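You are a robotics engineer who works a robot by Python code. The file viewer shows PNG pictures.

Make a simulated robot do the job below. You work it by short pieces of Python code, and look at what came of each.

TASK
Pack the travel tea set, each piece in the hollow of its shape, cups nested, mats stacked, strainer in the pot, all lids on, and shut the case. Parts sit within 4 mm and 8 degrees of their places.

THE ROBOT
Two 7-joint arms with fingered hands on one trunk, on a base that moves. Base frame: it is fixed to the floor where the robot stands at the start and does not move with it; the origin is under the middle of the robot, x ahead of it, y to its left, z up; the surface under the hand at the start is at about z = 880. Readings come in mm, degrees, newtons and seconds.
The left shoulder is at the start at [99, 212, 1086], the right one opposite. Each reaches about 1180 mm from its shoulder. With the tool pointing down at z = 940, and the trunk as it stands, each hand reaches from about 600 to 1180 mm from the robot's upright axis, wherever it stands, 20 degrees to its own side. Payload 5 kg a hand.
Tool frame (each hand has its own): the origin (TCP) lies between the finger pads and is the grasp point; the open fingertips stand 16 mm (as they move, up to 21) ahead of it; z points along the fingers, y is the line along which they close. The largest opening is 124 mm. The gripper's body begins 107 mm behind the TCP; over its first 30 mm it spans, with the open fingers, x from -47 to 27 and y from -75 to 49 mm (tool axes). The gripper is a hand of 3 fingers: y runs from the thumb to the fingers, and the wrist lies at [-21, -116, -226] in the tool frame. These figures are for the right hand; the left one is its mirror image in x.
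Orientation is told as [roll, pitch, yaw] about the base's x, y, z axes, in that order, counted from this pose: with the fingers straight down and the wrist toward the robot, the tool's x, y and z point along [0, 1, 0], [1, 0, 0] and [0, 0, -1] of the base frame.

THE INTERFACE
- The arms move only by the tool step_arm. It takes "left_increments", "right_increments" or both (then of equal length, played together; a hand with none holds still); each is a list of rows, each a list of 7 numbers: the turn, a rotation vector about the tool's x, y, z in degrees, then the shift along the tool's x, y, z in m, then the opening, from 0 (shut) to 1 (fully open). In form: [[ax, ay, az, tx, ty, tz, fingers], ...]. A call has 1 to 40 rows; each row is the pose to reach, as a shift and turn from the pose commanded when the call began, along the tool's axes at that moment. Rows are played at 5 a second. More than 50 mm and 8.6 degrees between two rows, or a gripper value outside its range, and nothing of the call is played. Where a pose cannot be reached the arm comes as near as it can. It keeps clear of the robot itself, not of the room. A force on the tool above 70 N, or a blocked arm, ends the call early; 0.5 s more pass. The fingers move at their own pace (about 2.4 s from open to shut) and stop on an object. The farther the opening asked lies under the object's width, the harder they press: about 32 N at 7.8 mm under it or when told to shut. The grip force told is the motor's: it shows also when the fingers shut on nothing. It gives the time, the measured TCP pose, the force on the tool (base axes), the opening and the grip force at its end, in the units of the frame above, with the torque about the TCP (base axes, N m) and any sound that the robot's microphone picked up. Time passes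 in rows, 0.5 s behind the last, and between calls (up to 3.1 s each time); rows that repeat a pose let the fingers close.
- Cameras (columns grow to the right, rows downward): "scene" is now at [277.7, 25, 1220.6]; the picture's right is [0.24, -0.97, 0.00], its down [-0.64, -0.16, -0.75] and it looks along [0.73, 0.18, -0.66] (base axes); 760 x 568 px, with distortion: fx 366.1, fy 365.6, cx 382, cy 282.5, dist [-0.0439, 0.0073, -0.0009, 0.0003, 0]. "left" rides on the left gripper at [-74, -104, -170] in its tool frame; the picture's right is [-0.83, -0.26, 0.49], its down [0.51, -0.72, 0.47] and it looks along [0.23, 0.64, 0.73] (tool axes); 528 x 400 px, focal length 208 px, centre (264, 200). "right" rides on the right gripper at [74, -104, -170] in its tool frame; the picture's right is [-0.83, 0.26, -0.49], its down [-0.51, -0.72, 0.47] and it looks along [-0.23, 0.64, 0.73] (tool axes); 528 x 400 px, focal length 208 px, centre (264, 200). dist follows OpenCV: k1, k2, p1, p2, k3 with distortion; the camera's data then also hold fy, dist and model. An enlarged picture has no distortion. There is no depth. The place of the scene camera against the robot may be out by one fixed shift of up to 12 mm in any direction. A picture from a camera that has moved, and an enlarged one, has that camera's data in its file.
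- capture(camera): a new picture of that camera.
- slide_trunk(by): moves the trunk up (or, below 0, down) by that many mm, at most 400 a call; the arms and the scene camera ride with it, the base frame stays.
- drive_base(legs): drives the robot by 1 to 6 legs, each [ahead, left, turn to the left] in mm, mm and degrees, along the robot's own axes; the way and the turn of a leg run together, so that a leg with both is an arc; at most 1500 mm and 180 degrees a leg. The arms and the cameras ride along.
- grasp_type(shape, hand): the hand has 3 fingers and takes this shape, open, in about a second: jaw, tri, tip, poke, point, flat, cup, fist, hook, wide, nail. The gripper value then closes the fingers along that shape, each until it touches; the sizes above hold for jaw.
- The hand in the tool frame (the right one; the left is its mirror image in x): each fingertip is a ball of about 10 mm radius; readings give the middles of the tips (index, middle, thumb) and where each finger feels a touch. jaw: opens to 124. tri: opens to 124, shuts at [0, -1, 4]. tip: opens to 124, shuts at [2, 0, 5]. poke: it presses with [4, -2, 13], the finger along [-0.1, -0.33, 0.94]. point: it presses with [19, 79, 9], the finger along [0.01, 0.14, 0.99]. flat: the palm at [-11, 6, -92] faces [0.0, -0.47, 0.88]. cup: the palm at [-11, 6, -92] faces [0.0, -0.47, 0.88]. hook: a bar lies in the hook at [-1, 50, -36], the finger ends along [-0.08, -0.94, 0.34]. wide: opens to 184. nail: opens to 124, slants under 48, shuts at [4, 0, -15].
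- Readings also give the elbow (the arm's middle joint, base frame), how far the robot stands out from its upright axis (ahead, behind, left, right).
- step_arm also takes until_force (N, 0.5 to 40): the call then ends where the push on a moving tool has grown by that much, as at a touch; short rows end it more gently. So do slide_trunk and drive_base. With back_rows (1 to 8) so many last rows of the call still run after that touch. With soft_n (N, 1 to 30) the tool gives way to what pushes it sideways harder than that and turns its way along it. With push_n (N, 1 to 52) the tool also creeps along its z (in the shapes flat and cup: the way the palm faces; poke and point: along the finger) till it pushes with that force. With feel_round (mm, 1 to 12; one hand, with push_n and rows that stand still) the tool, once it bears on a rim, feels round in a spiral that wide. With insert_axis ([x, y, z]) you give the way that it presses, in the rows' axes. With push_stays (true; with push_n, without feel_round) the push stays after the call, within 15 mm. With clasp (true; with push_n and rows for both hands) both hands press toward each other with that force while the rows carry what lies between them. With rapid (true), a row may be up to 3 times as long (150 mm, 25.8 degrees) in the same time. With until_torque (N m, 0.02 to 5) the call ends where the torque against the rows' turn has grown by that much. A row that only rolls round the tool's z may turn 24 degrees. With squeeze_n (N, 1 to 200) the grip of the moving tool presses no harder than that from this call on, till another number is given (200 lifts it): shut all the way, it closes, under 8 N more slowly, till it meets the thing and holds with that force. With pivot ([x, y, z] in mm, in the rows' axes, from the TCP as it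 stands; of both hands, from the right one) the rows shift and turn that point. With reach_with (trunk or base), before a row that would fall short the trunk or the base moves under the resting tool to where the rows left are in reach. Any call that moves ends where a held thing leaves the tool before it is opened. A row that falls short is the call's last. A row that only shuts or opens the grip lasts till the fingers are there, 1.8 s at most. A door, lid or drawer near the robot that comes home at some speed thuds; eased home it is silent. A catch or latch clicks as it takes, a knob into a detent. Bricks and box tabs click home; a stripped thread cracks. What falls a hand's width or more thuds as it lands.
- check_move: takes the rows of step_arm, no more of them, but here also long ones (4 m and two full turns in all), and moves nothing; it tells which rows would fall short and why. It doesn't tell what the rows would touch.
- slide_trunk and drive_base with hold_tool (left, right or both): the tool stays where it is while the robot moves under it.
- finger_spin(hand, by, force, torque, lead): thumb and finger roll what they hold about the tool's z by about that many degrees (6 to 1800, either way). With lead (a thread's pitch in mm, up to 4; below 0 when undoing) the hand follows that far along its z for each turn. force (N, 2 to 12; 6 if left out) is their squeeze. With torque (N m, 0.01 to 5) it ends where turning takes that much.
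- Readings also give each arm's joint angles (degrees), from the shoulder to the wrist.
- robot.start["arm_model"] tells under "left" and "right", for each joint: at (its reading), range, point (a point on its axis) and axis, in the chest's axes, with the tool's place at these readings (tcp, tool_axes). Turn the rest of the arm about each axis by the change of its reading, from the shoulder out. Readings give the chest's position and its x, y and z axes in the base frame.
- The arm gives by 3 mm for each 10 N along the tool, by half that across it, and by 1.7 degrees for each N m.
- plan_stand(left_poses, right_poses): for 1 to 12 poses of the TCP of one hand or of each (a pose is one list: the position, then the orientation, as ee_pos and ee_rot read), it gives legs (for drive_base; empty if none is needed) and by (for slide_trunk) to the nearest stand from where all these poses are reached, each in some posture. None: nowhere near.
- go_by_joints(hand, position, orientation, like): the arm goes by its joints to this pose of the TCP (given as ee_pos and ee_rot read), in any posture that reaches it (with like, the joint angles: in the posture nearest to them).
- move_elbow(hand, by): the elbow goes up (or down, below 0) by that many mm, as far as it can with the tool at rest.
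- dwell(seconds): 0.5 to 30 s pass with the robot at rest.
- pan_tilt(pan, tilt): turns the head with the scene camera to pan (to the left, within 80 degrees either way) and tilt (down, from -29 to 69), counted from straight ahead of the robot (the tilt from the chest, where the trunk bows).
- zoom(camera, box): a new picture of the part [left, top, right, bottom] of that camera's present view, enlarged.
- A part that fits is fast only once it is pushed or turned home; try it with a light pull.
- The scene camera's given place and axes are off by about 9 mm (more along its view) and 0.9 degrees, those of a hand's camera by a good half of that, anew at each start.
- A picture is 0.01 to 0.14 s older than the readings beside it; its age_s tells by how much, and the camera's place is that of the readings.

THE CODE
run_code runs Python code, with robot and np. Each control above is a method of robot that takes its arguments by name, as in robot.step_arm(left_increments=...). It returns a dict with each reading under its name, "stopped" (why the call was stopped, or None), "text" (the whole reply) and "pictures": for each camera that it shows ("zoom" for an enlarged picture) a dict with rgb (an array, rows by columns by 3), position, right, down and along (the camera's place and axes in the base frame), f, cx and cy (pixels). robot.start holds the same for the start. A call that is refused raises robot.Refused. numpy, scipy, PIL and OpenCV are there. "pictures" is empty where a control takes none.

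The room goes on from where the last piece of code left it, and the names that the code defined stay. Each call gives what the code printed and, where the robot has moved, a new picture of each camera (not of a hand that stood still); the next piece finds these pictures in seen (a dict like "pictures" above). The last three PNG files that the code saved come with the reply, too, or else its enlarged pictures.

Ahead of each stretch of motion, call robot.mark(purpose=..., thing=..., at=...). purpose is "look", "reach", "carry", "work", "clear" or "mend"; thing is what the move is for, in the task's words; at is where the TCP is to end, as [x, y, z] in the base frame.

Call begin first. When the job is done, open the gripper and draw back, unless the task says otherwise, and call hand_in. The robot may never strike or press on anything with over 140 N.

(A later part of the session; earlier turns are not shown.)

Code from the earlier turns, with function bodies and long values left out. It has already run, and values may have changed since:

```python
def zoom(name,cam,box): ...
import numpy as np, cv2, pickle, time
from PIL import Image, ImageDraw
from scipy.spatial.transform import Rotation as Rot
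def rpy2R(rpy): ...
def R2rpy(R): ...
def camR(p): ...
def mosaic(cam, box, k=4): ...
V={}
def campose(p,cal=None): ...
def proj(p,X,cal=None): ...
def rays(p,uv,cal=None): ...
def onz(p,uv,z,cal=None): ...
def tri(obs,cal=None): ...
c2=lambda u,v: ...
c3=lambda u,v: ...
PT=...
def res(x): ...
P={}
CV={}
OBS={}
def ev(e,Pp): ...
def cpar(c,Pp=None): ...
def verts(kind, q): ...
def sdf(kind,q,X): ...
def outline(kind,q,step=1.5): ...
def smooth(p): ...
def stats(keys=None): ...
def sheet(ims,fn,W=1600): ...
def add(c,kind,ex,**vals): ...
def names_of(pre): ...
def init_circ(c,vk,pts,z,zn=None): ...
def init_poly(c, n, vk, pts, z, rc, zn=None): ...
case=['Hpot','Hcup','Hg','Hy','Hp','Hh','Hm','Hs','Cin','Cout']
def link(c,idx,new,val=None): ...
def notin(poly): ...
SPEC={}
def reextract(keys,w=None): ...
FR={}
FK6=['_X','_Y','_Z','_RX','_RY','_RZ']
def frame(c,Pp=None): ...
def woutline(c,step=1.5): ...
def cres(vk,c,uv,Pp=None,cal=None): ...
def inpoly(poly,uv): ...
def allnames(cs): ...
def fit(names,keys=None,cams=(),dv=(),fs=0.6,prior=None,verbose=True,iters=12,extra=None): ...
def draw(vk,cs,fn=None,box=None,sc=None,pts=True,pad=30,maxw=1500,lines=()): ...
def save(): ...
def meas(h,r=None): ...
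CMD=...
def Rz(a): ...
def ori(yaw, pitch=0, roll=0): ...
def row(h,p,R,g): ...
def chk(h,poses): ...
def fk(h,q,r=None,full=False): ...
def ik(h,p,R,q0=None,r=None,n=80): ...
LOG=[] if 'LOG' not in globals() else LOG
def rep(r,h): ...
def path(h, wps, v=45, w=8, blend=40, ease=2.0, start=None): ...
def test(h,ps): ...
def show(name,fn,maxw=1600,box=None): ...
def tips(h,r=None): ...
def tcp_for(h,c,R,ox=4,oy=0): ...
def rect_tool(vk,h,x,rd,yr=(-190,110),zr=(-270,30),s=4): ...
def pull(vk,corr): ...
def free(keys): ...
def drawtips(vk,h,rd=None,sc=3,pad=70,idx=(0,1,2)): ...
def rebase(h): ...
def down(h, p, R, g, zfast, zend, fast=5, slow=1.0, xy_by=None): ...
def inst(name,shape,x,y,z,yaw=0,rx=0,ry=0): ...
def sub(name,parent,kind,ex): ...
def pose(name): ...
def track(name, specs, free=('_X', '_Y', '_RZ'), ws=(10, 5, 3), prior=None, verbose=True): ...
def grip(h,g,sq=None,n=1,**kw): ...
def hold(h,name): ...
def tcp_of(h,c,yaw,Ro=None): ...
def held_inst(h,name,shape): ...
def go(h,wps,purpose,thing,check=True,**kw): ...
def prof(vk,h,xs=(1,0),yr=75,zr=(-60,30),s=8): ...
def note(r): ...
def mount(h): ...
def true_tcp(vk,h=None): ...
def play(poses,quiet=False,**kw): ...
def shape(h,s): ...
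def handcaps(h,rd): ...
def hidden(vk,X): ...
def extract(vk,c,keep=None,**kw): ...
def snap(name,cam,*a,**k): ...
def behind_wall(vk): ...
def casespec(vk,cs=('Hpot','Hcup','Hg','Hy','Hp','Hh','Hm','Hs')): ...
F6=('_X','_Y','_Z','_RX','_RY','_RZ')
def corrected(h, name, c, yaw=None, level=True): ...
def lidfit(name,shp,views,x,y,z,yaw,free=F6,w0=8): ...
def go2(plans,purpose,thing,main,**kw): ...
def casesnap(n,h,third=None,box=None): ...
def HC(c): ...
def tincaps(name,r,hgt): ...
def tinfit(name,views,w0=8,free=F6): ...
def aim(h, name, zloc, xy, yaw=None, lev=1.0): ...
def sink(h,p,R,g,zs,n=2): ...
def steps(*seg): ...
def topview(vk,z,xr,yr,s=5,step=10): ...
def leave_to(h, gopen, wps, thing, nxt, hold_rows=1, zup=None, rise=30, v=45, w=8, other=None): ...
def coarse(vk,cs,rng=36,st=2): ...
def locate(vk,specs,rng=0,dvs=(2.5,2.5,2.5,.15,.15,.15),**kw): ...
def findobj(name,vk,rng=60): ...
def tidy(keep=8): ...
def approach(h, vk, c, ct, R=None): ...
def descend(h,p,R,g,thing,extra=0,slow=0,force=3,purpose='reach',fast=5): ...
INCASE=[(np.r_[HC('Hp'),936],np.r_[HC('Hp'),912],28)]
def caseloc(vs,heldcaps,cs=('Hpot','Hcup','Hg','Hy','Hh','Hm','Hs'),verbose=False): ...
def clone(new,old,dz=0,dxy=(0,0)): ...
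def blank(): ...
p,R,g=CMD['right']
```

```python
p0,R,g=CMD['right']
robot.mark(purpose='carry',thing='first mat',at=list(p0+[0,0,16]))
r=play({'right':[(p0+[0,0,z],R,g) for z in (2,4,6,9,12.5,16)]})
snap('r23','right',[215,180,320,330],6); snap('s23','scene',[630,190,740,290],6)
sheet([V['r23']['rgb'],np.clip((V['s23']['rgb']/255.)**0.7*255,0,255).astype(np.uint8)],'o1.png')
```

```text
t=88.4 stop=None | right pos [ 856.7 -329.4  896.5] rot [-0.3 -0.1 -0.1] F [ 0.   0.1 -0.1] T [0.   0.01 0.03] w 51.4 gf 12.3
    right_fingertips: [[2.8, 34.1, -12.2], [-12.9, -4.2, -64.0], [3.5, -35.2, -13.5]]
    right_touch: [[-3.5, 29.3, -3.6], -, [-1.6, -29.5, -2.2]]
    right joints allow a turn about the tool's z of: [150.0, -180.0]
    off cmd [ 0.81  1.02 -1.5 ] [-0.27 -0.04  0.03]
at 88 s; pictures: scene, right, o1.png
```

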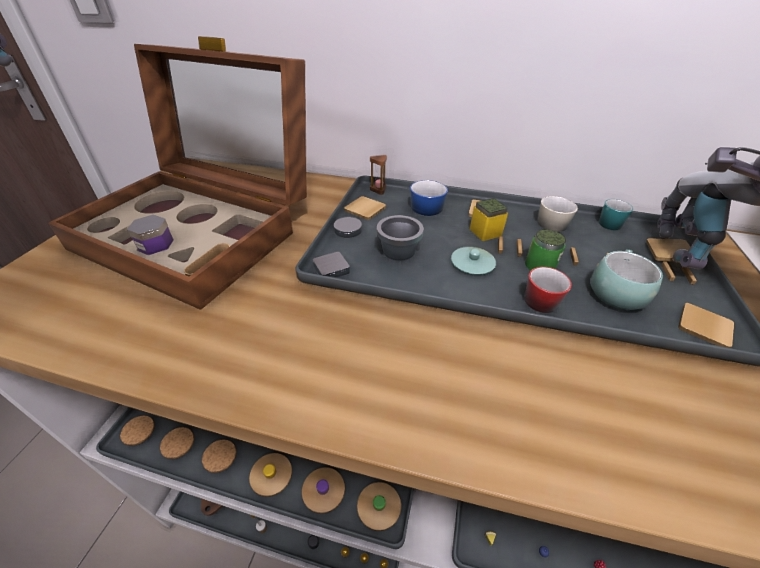

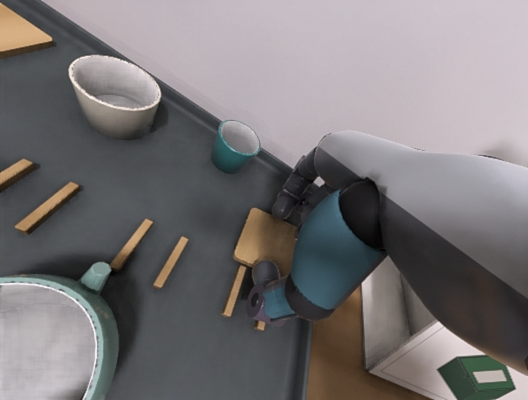

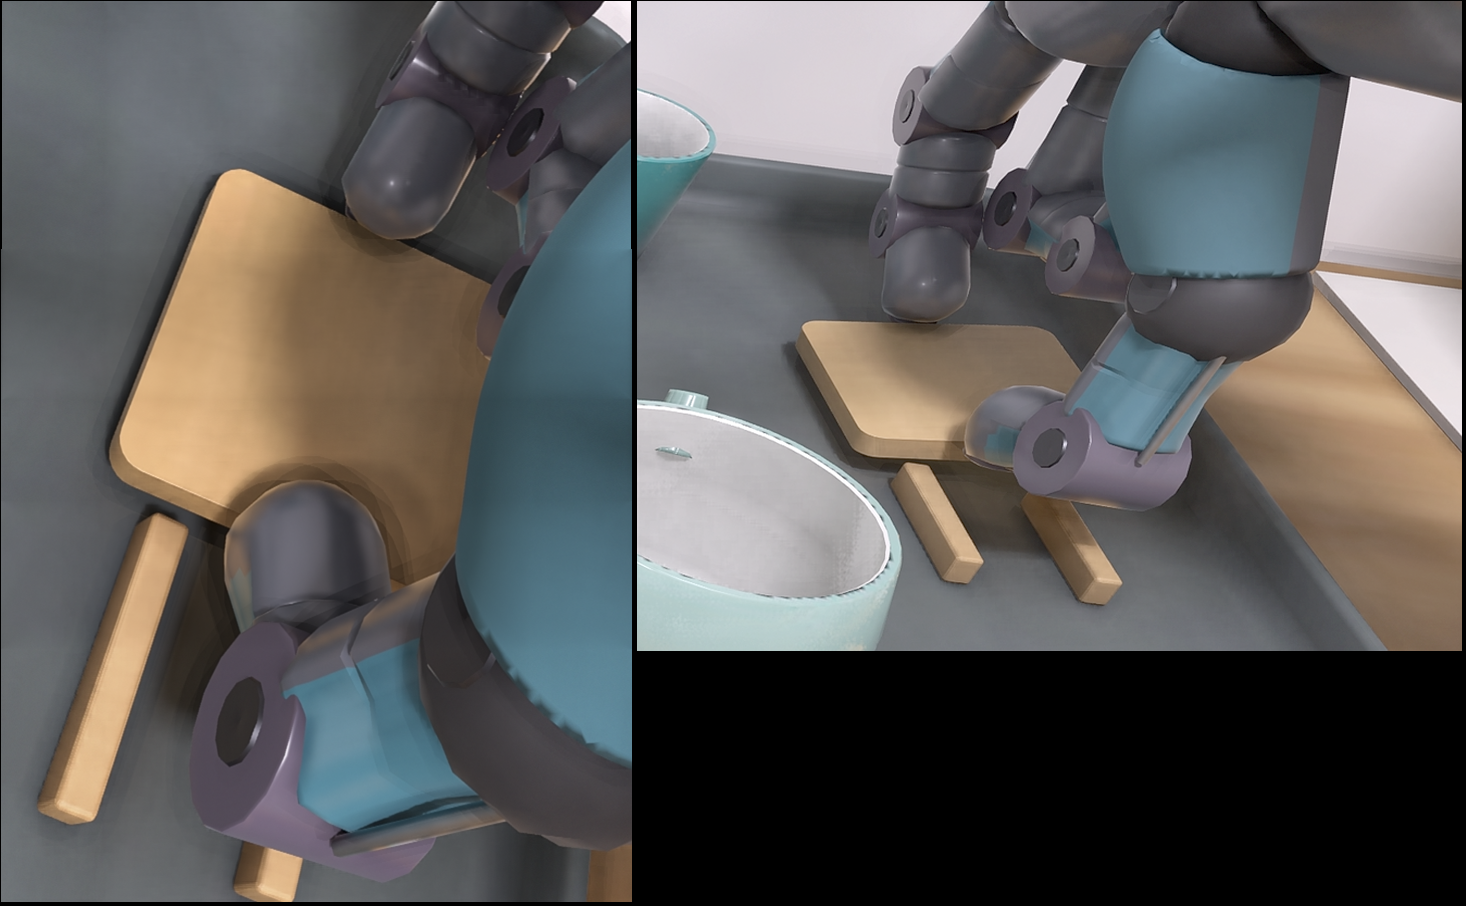

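```python
def matfit(name,views,w0=10,coarse_v=None,keep=None):
    sub(name+'b',name,'p4',[0,0,-5.85,'mat_a',0,'mat_rc'])
    if coarse_v: findobj(name,coarse_v,30)
    kk=lambda v: {} if keep is None else dict(keep=keep(v))
    track(name,{(v,name):dict(thr=2,**kk(v)) for v in views},free=('_X','_Y','_Z','_RZ'),ws=(w0,w0*0.6,4),verbose=False)
    track(name,{**{(v,name):dict(thr=2,**kk(v)) for v in views},**{(v,name+'b'):dict(side='near',thr=2,w=3,**kk(v)) for v in views}},free=F6,ws=(5,3,2))
snap('r24','right',[60,80,320,330],5); snap('s24','scene',[580,170,740,290],6)
for v in ('r24','s24'):
    V[v]['caps']=V[v]['caps']+[(meas('right')[0]+[-60,0,22],meas('right')[0]+[-35,0,12],15)]
locate('r24',{'teali':dict(pol=-1),'grey':dict(side='far')},rng=20); locate('s24',{'teali':dict(pol=-1),'poti':dict(pol=-1)},dvs=(.5,.5,.5,.1,.1,.1))
inst('mA2','mat',856.5,-328,900,94); matfit('mA2',['r24','s24'],w0=14)
pt,Rt=true_tcp('r24'); print(Rt.T@(pose('mA2')[:3]-pt))
sheet([draw(v,['mA2','mA2b'],maxw=700) for v in ('r24','s24')],'o1.png')
```

```text
dv r24 [ 0.57 -0.76 -0.52 -0.03 -0.05  0.08] ('r24', 'teali') 81 med 0.16 mad 0.21 | ('r24', 'grey') 9 med -0.01 mad 0.27 | 
dv s24 [-0.4   0.45 -0.04  0.07  0.01  0.04] ('s24', 'teali') 72 med -0.09 mad 0.11 | ('s24', 'poti') 33 med -0.78 mad 2.17 | 
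mA2 [ 855.82 -327.49  901.04   -6.55    1.46   89.26] sd {'_X': 0.08, '_Y': 0.05, '_Z': 0.14, '_RX': 0.32, '_RY': 0.15, '_RZ': 0.12} ('r24', 'mA2') 61 med 0.02 mad 0.19 | ('s24', 'mA2') 68 med 0.10 mad 0.19 | ('r24', 'mA2b') 35 med 0.05 mad 0.44 | ('s24', 'mA2b') 49 med -0.65 mad 0.70 | 
[ 2.89  0.02 -3.34]
at 88 s; pictures: o1.png
```

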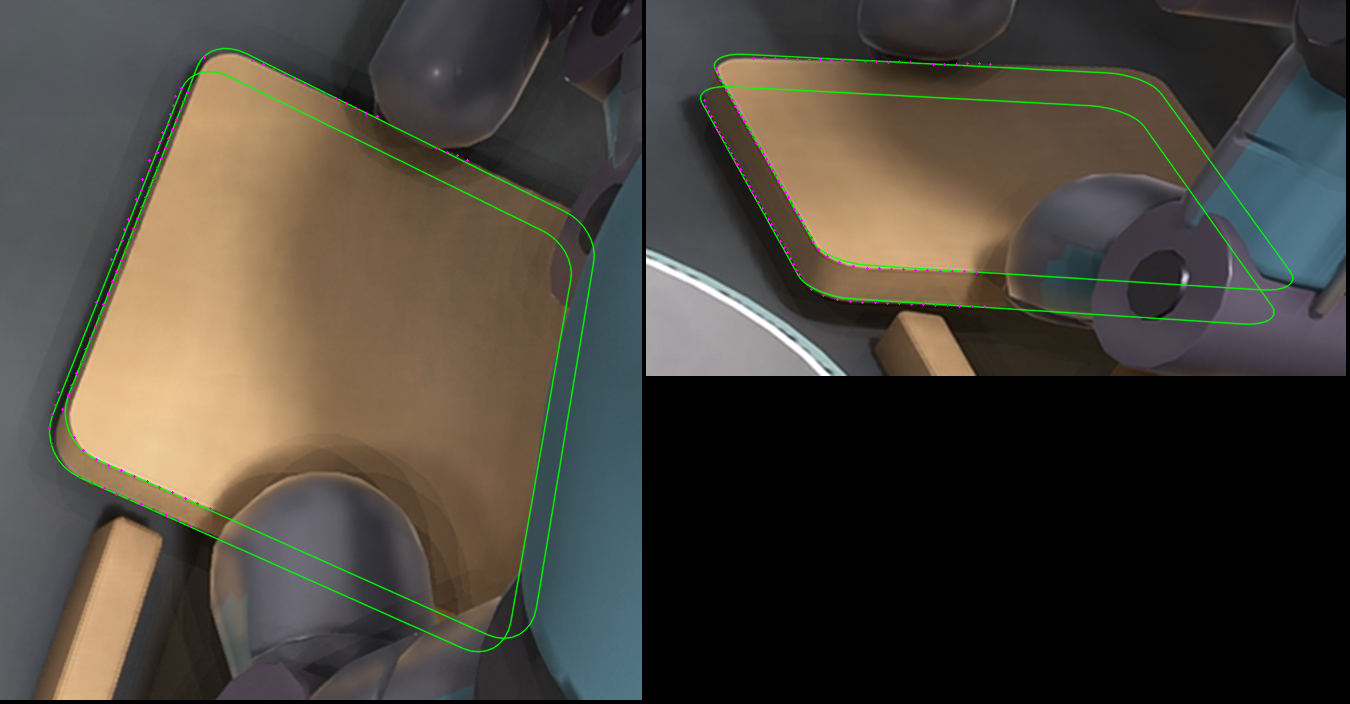

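```python
R=ori(P['C_yaw']+90+0.6); p=np.r_[HC('Hm'),931.]-R@[2.9,0,-3.3]; p0,Rc,_=CMD['right']
r=go('right',[(np.r_[p0[:2],968],Rc,0,30),(np.r_[p[:2],968],R,0,25),(p,R,0)],'carry','first mat',v=36,ease=4,squeeze_n=13); blank()
```

```text
27 rows: every row is in reach
t=94.1 stop=None | right pos [721.9 361.8 925.8] rot [ 0.   0.  78.8] F [ 0.   0.  -0.1] T [ 0.    0.01 -0.03] w 51.3 gf 13.0
    right_fingertips: [[2.8, 34.1, -12.2], [-12.7, -3.5, -71.0], [2.6, -34.9, -13.7]]
    right_touch: [[-4.2, 29.6, -2.7], -, [-2.3, -28.8, -2.2]]
    right joints allow a turn about the tool's z of: [130.0, -70.0]
    off cmd [-0.48  0.81 -1.9 ] [ 0.    0.   -0.08]
at 94 s; pictures: scene, right
```

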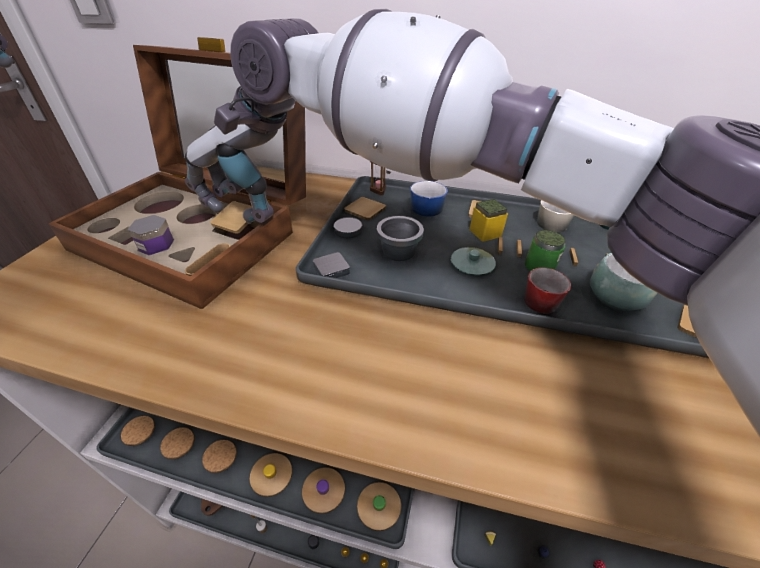

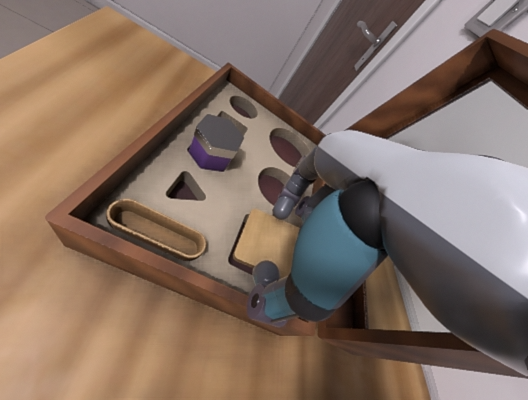

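```python
_hc0=handcaps if '_hc0' not in globals() else _hc0
def handcaps(h,rd):
    T=np.array(rd[h+'_fingertips'],float)
    if T[0,2]>-5: return _hc0(h,rd)
    p,R=meas(h,rd); sx=1 if h=='right' else -1; C=[]
    def chain(pts,rs):
        for a,b,r in zip(pts[:-1],pts[1:],rs): C.append((R@np.array(a,float)+p,R@np.array(b,float)+p,r))
    i,m,t=T
    chain([i,i+[0,19,-6],i+[0,31,-33],[5*sx,42,-88]],[11,13,13]); chain([m,[m[0],5,-40],[m[0],41,-40],[-18*sx,42,-95]],[12,14,14])
    chain([t,t+[0,-24,-10],t+[0,-22,-48],[0,-35,-115]],[12,15,21]); chain([[-5*sx,30,-100],[-10*sx,-55,-150],[-21*sx,-116,-226]],[33,42])
    return C
def matcaps(name):
    R,t=frame(name); return [(t+R@[a,-22,-3],t+R@[a,22,-3],11) for a in (-22,-7,7,22)]
casesnap(25,'right',third=[330,100,500,230],box=[40,60,340,340]); VS=('r25','s25','l25')
pm,Rm=meas('right'); c=pm+Rm@[2.9,0,-3.3]; e=Rot.from_matrix(Rm@(meas('right',V['r24']['rd'])[1].T@frame('mA2')[0])).as_euler('zyx',degrees=True)
inst('mA3','mat',c[0],c[1],c[2]+1,e[0],e[2],e[1])
caseloc(VS,matcaps('mA3')); matfit('mA3',VS,w0=12); print(HC('Hm'),P['C_yaw'],true_tcp('r25')[0])
sheet([draw(v,['mA3','mA3b','Hm'],maxw=750,pad=110) for v in VS],'o1.png',W=2300)
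```

```text
r25 [-2.4  -0.78 -1.53 -0.2   0.29  0.5 ] 872 mad 0.15
s25 [-1.35  1.71 -0.75 -0.05  0.12  0.28] 1012 mad 0.40
l25 [-0.98 -0.59 -0.7   0.29  0.17  0.4 ] 687 mad 0.11
mA3 [717.68 361.1  929.52  -3.18 -10.18 167.21] sd {'_X': 0.06, '_Y': 0.04, '_Z': 0.06, '_RX': 0.13, '_RY': 0.14, '_RZ': 0.12} ('r25', 'mA3') 77 med 0.06 mad 0.51 | ('s25', 'mA3') 107 med -0.17 mad 0.23 | ('l25', 'mA3') 83 med -0.06 mad 0.16 | ('r25', 'mA3b') 15 med -0.11 mad 0.13 | ('s25', 'mA3b') 54 med -0.17 mad 0.23 | ('l25', 'mA3b') 53 med 0.10 mad 0.13 | 
[719.53 361.55] -11.722786842360303 [719.48 360.9  925.7 ]
at 94 s; pictures: none, as the robot has not moved
```

View /workdir/runs/start0/o1.png

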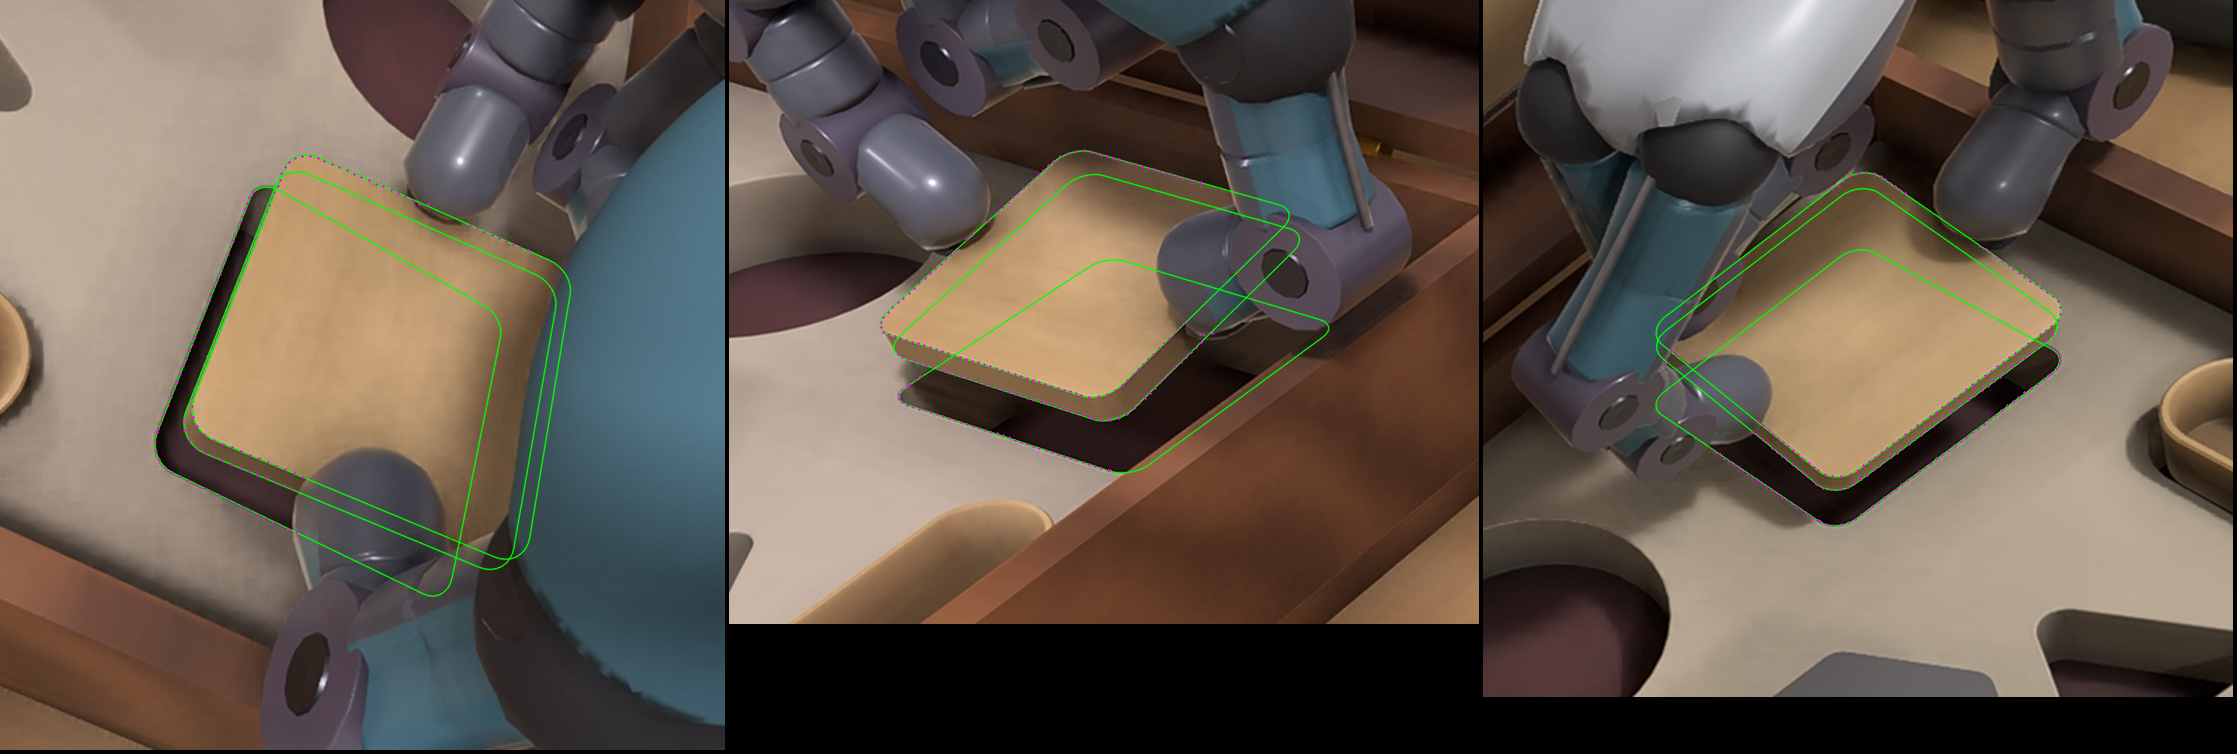

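```python
print(r['robot x, y, heading'],r['chest position'],r['chest axes'],r['right_joint angles'],r['right_elbow'],r['left_ee_pos'],r['left_ee_rot'])
for d in LOG[-14:]: print(d['time'],d['robot x, y, heading'],d['chest position'],d['head pan, tilt'])
snap('s25b','scene',[50,160,520,305],5)
locate('s25b',{c:{} for c in ['str','stri','slid','rlid','plid']},dvs=(2,2,2,.3,.3,.3),ws=(10,6,3))
draw('s25b',case[:-1]+['str','slid','rlid','plid'],'o2.png',maxw=2300,pts=False);
```

```text
[-0.3, 1.5, -0.1] [81.7, -0.1, 1100.8] [[0.8087, 0.0, -0.5883], [0.0, 1.0, 0.0], [0.5883, 0.0001, 0.8087]] [126.8, -0.5, -83.3, 75.1, 91.3, -59.7, -3.7] [574.7, -168.3, 1100.8] [618.9, 659.8, 1148.9] [0.1, 0.0, -19.9]
65.0 [-0.3, 1.5, -0.1] [82.2, -0.6, 1097.9] [14.2, 41.1]
66.4 [-0.3, 1.5, -0.1] [82.3, -0.6, 1097.8] [14.2, 41.1]
71.0 [-0.3, 1.5, -0.1] [83.5, 0.2, 1095.8] [14.2, 41.1]
74.4 [-0.3, 1.5, -0.1] [82.7, -0.3, 1099.2] [14.2, 41.1]
75.2 [-0.3, 1.5, -0.1] [82.4, -0.1, 1099.3] [14.2, 41.1]
75.9 [-0.2, 1.5, -0.1] [82.6, -0.2, 1099.2] [14.2, 41.1]
77.2 [-0.3, 1.5, -0.1] [83.0, -0.3, 1099.2] [14.2, 41.1]
79.7 [-0.3, 1.5, -0.1] [82.8, -0.3, 1099.2] [14.2, 41.1]
81.5 [-0.3, 1.5, -0.1] [82.8, -0.3, 1099.2] [14.2, 41.1]
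84.6 [-0.3, 1.5, -0.1] [82.7, -0.2, 1099.2] [14.2, 41.1]
86.0 [-0.3, 1.5, -0.1] [81.6, -0.2, 1099.4] [14.2, 41.1]
86.7 [-0.3, 1.5, -0.1] [81.5, -0.1, 1099.4] [14.2, 41.1]
88.4 [-0.3, 1.5, -0.1] [82.3, -0.5, 1100.1] [14.2, 41.1]
94.1 [-0.3, 1.5, -0.1] [81.7, -0.1, 1100.8] [14.2, 41.1]
dv s25b [-0.11 -0.14 -0.34 -0.01  0.01  0.02] ('s25b', 'str') 148 med 0.07 mad 0.08 | ('s25b', 'stri') 121 med -0.04 mad 0.10 | ('s25b', 'slid') 112 med -0.13 mad 0.23 | ('s25b', 'rlid') 98 med 0.01 mad 0.06 | ('s25b', 'plid') 142 med 0.11 mad 0.17 |
at 94 s; pictures: none, as the robot has not moved
```

View /workdir/runs/start0/o2.png

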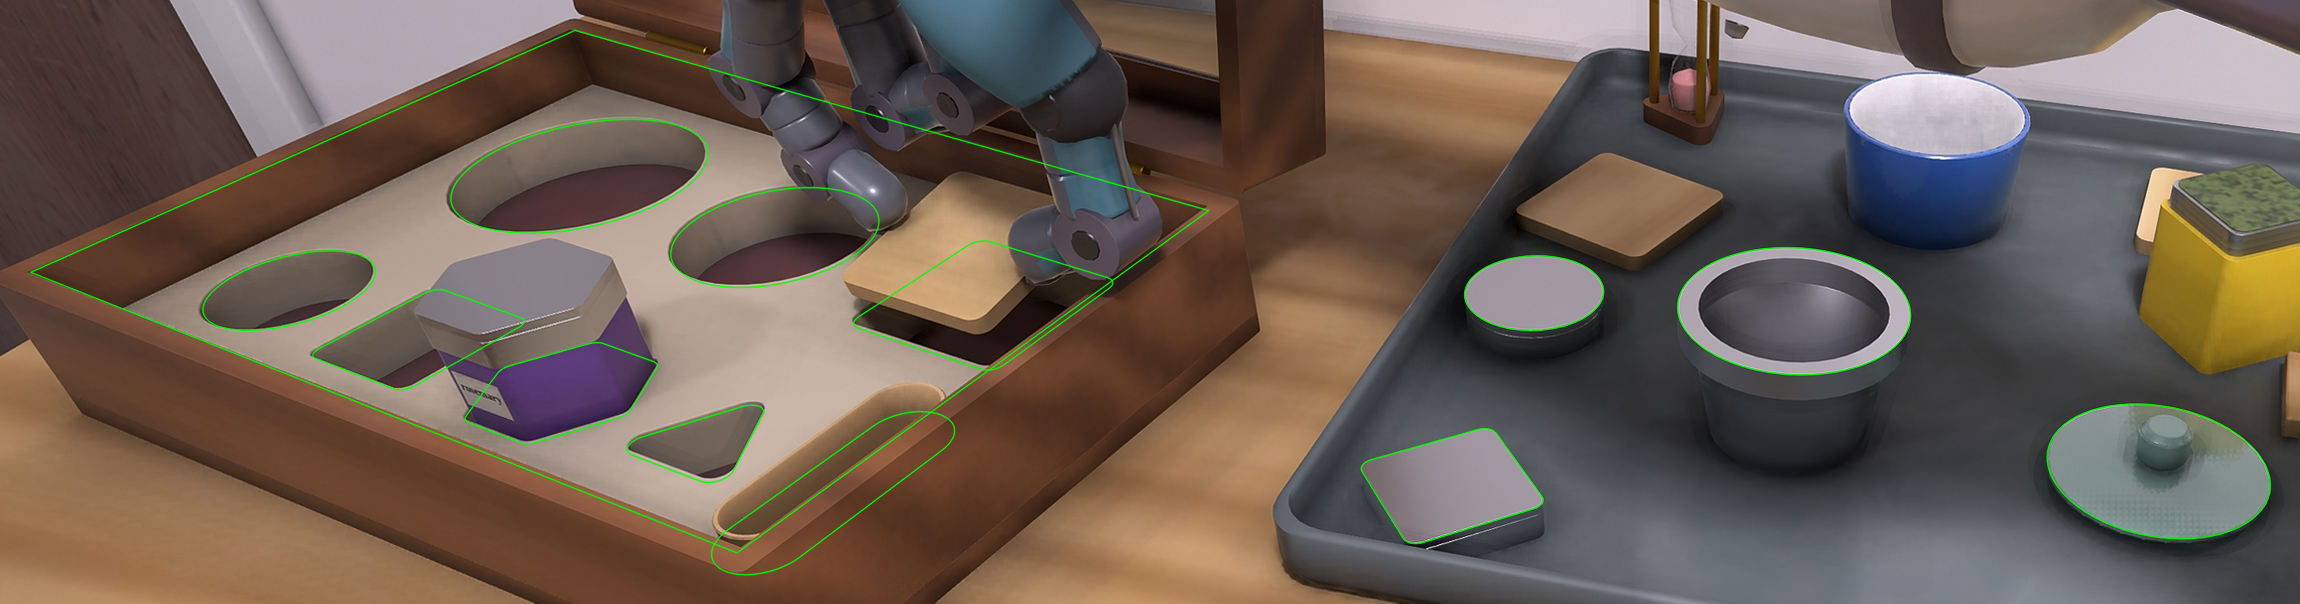

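```python
# the case gets its own frame
C0=np.array([P['C_x'],P['C_y']]); Y0=P['C_yaw']; Mz=Rz(-Y0)[:2,:2]
for k in [k for k in OBS if k[1] in case]: OBS.pop(k)
for s,v in zip(FK6,(C0[0],C0[1],0,0,0,Y0)): P['K'+s]=float(v)
for c in case:
    FR[c]='K'
    if c in('Cin','Cout'): continue
    P[c+'_x'],P[c+'_y']=Mz@(np.array([P[c+'_x'],P[c+'_y']])-C0)
    if c+'_yaw' in P: P[c+'_yaw']-=Y0
P['C_x']=P['C_y']=P['C_yaw']=0.
print({c:np.round(cpar(c),2).tolist() for c in case})
lib18 = r'''
def K2W(u,v,z=0): R,t=frame('Cin'); return t+R@np.array([u,v,z],float)
def W2K(X): R,t=frame('Cin'); return (np.asarray(X,float)-t)@R
def HC(c): return K2W(P[c+'_x'],P[c+'_y'])[:2]
def behind_wall(vk):
    def f(uv,X,N): return sdf('rect',cpar('Cin'),W2K(onz(V[vk],uv,P['C_z']))[:,:2])<-1.5
    return f
'''
open('lib18.py','w').write(lib18); exec(lib18)
V['s25b']['caps']=V['s25b']['caps']+matcaps('mA3')+INCASE
ks={('s25b',c):a for c,a in casespec('s25b',('Hpot','Hcup','Hg','Hy','Hh','Hm')).items()}; SPEC.update(ks)
old=pose('K').copy()
for w in (8,4,3): reextract(ks,w); fit(['K_X','K_Y','K_RZ'],ks,verbose=w==3)
print('case moved',pose('K')-old); stats(ks)
caseloc(VS,matcaps('mA3')); matfit('mA3',VS,w0=12); print(HC('Hm'),P['K_RZ'],true_tcp('r25')[0])
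Ko=Rz(Y0)
for n,o in {'lidTRout':{'s0':(1400,248),'l0':(430,549)},'lidTRin':{'s0':(1276,270),'l0':(424,640)},'lidTRfront':{'s0':(1297,238),'l0':(443,614)},'lidBRin':{'s0':(1309,961),'l0':(604,943)},'hinge':PT['hinge']}.items():
    print(n,(tri(o)-np.r_[C0,0])@Ko)
```

```text
{'Hpot': [46.06, 93.92, 907.62, 41.44], 'Hcup': [46.05, 0.01, 907.62, 33.0], 'Hg': [-49.91, 111.99, 907.62, 24.0], 'Hy': [-49.89, 50.0, 907.62, 21.99, 90.05, 4.06], 'Hp': [-49.87, -13.97, 907.62, 23.5, 60.02, 4.34], 'Hh': [-49.94, -72.04, 907.62, 13.03, 60.07, 5.09], 'Hm': [46.0, -92.02, 907.62, 29.93, 90.0, 4.89], 'Hs': [-47.95, -122.99, 907.62, 40.2, 13.23, 0.09, 13.22], 'Cin': [0.0, 0.0, 929.91, 96.91, 146.97, 0.0, 0.01], 'Cout': [0.0, 0.0, 929.41, 104.91, 154.97, 0.0, 1.5]}
K_X=694.27(0.04)  K_Y=462.34(0.05)  K_RZ=-11.24(0.02)
case moved [1.08 1.34 0.   0.   0.   0.48]
('s25b', 'Hpot') 147 med -0.14 mad 0.40 | ('s25b', 'Hcup') 89 med -0.13 mad 0.21 | ('s25b', 'Hg') 100 med -0.15 mad 0.29 | ('s25b', 'Hy') 57 med 0.01 mad 0.07 | ('s25b', 'Hh') 78 med 0.00 mad 0.06 | ('s25b', 'Hm') 40 med -0.11 mad 0.12 | ('s25b', 'Cin') 507 med 0.02 mad 0.10 | 
r25 [-0.16 -0.54 -0.16  0.02  0.09  0.14] 828 mad 0.19
s25 [-0.06  0.09  0.11  0.02 -0.01  0.01] 1015 mad 0.15
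l25 [-1.06 -0.47 -0.6   0.07  0.01  0.04] 688 mad 0.13
mA3 [717.54 363.12 929.19  -3.27 -10.57 167.69] sd {'_X': 0.06, '_Y': 0.04, '_Z': 0.05, '_RX': 0.11, '_RY': 0.19, '_RZ': 0.16} ('r25', 'mA3') 60 med -0.16 mad 0.29 | ('s25', 'mA3') 46 med 0.01 mad 0.07 | ('l25', 'mA3') 73 med 0.04 mad 0.24 | ('r25', 'mA3b') 14 med -0.25 mad 0.25 | ('s25', 'mA3b') 20 med 0.17 mad 0.19 | ('l25', 'mA3b') 22 med -0.11 mad 0.15 | 
[721.45 363.12] -11.237951475644882 [721.39 362.49 925.72]
lidTRout [ 188.26 -154.41 1129.03]
lidTRin [ 144.34 -144.28 1128.86]
lidTRfront [ 141.91 -155.   1137.6 ]
lidBRin [ 109.78 -146.3   941.07]
hinge [ 105.74 -100.03  931.2 ]
at 94 s; pictures: none, as the robot has not moved
```

```python
p,R,zb=aim('right','mA3',-2.9,HC('Hm'),P['K_RZ']+180,0.0); print(p-CMD['right'][0])
robot.mark(purpose='carry',thing='first mat',at=list(p-[0,0,5])); r=play({'right':sink('right',p,R,0.0,[1,2.5,4,5],n=3)},until_force=2.5)
casesnap(26,'right',third=[330,100,500,230],box=[40,60,340,340]); VS=('r26','s26','l26')
clone('mA4','mA3',-5,(p-pose('mA3')[:3])[:2]*0); Ro,to=frame('mA3'); d=HC('Hm')-(to+Ro@[0,0,-2.9])[:2]; P['mA4_X']+=d[0]; P['mA4_Y']+=d[1]; P['mA4_RZ']=P['K_RZ']+180
def matrep(name):
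    Ro,to=frame(name); c=W2K(to+Ro@[0,0,-2.9]); Rk=frame('Cin')[0].T@Ro
    X=W2K(np.r_[woutline(name,0.5)[0],woutline(name+'b',0.5)[0]]); sd=sdf('p4',cpar('Hm'),X[:,:2])
    print('mat centre off hollow (u,v) %s z %.1f yaw %.2f tilt %.1f  worst margin %.2f  lowest %.1f'%(c[:2]-[P['Hm_x'],P['Hm_y']],c[2],(P[name+'_RZ']-P['K_RZ']+45)%90-45,np.degrees(np.arccos(Ro[2,2])),-sd.max(),X[:,2].min()))
caseloc(VS,matcaps('mA4')); matfit('mA4',VS,w0=8); matrep('mA4')
sheet([draw(v,['mA4','mA4b','Hm'],maxw=750,pad=110) for v in VS],'o1.png',W=2300)
```

```text
[3.42 0.25 0.  ]
t=95.2 stop=None | right pos [726.9 361.3 922.8] rot [ 0.  -0.2 79.7] F [-0.4 -1.  -0.4] T [0.   0.01 0.02] w 51.4 gf 12.9
    right_fingertips: [[2.8, 34.1, -12.2], [-12.7, -3.5, -71.0], [1.8, -35.3, -13.1]]
    right_touch: [[-3.8, 29.4, -2.5], -, [-4.0, -28.8, -1.7]]
    right joints allow a turn about the tool's z of: [130.0, -70.0]
    off cmd [1.1  0.06 0.1 ] [ 0.2  -0.04 -0.25]
r26 [-0.99 -0.34  1.12 -0.03  0.06  0.01] 848 mad 0.19
s26 [-0.07  0.11  0.16  0.02 -0.01  0.  ] 1023 mad 0.16
l26 [-1.08 -0.38 -0.59  0.08  0.01  0.04] 696 mad 0.13
mA4 [720.28 363.1  924.8   -2.85 -11.23 169.58] sd {'_X': 0.07, '_Y': 0.04, '_Z': 0.05, '_RX': 0.12, '_RY': 0.18, '_RZ': 0.14} ('r26', 'mA4') 51 med -0.20 mad 0.32 | ('s26', 'mA4') 78 med 0.02 mad 0.11 | ('l26', 'mA4') 50 med -0.14 mad 0.35 | ('r26', 'mA4b') 12 med -0.16 mad 0.16 | ('s26', 'mA4b') 30 med 0.22 mad 0.29 | ('l26', 'mA4b') 42 med -0.33 mad 0.71 | 
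mat centre off hollow (u,v) [-0.57 -0.28] z 922.0 yaw 0.82 tilt 11.6  worst margin -0.13  lowest 912.9
at 95 s; pictures: scene, right
```

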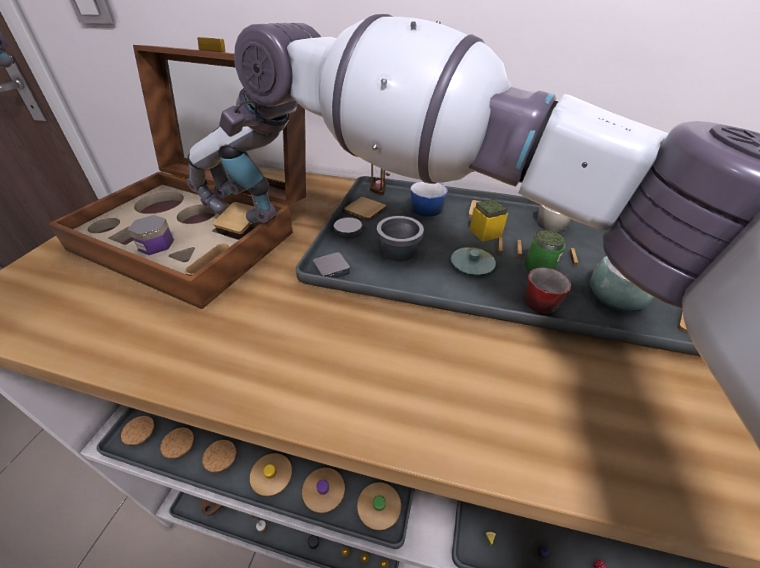

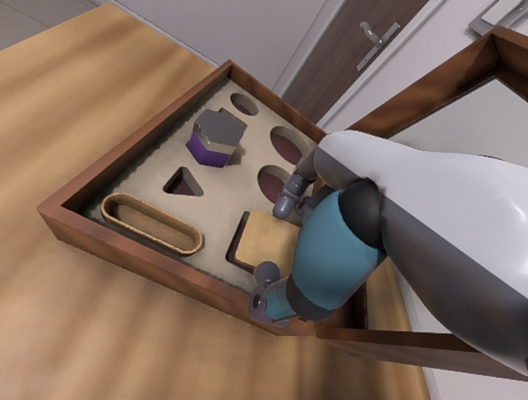

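```python
from scipy.optimize import minimize
def besttrim(name,hol='Hm',cs=None):
    Ro,to=frame(name); X=np.concatenate([woutline(c,0.7)[0] for c in (cs or [name,name+'b'])])
    def f(x):
        Y=(X-to)@Rz(x[2]).T+to+[x[0],x[1],0]; s=sdf(CV[hol][0],cpar(hol),W2K(Y)[:,:2]); return np.log(np.exp(s*8).sum())/8
    x=minimize(f,np.zeros(3),method='Nelder-Mead',options=dict(xatol=1e-3,initial_simplex=np.r_[np.zeros((1,3)),np.eye(3)])).x
    Y=(X-to)@Rz(x[2]).T+to+[x[0],x[1],0]; print('trim',x,'margin',-sdf(CV[hol][0],cpar(hol),W2K(Y)[:,:2]).max())
    return x
def trimmed(h,name,x):
    Ro,to=frame(name); pc,Rc,g=CMD[h]; D=Rz(x[2]); return to+D@(pc-to)+[x[0],x[1],0],D@Rc
x=besttrim('mA4'); p,R=trimmed('right','mA4',x*[1,1,0.8]); p=p-[0,0,1]
robot.mark(purpose='carry',thing='first mat',at=list(p))
r=play({'right':[(p,R,0.0)]*3+[(p,R,57/124)]})
casesnap(27,'right',third=[330,100,500,230],box=[40,60,340,340]); VS=('r27','s27','l27'); caseloc(VS,[])
sheet([draw(v,['Hm'],maxw=700,pad=90,pts=False) for v in VS],'o1.png',W=2300)
```

```text
trim [ 0.61  0.17 -1.11] margin 0.7819039712862264
t=97.1 stop=None | right pos [724.8 362.5 920.8] rot [-0.1  0.  79.1] F [1.4 2.6 2.3] T [-0.08  0.01  0.04] w 57.5 gf 0.0
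    left_mean force: [0.02, -0.31, 0.02]
    right_mean force: [-0.07, 0.86, 0.58]
    right_fingertips: [[2.1, 36.7, -6.4], [-13.1, -4.0, -67.0], [-2.3, -37.8, -8.0]]
    right_touch: [-, -, [-2.8, -54.9, -8.9]]
    right joints allow a turn about the tool's z of: [130.0, -70.0]
    off cmd [-1.58  1.17 -0.9 ] [-0.02 -0.1   0.04]
r27 [-0.22  0.3   0.53 -0.02  0.05  0.07] 910 mad 0.16
s27 [ 0.   -0.02 -0.08  0.01  0.   -0.01] 1035 mad 0.17
l27 [-0.82 -0.6  -0.77  0.07 -0.02  0.04] 706 mad 0.14
at 97 s; pictures: scene, right
```

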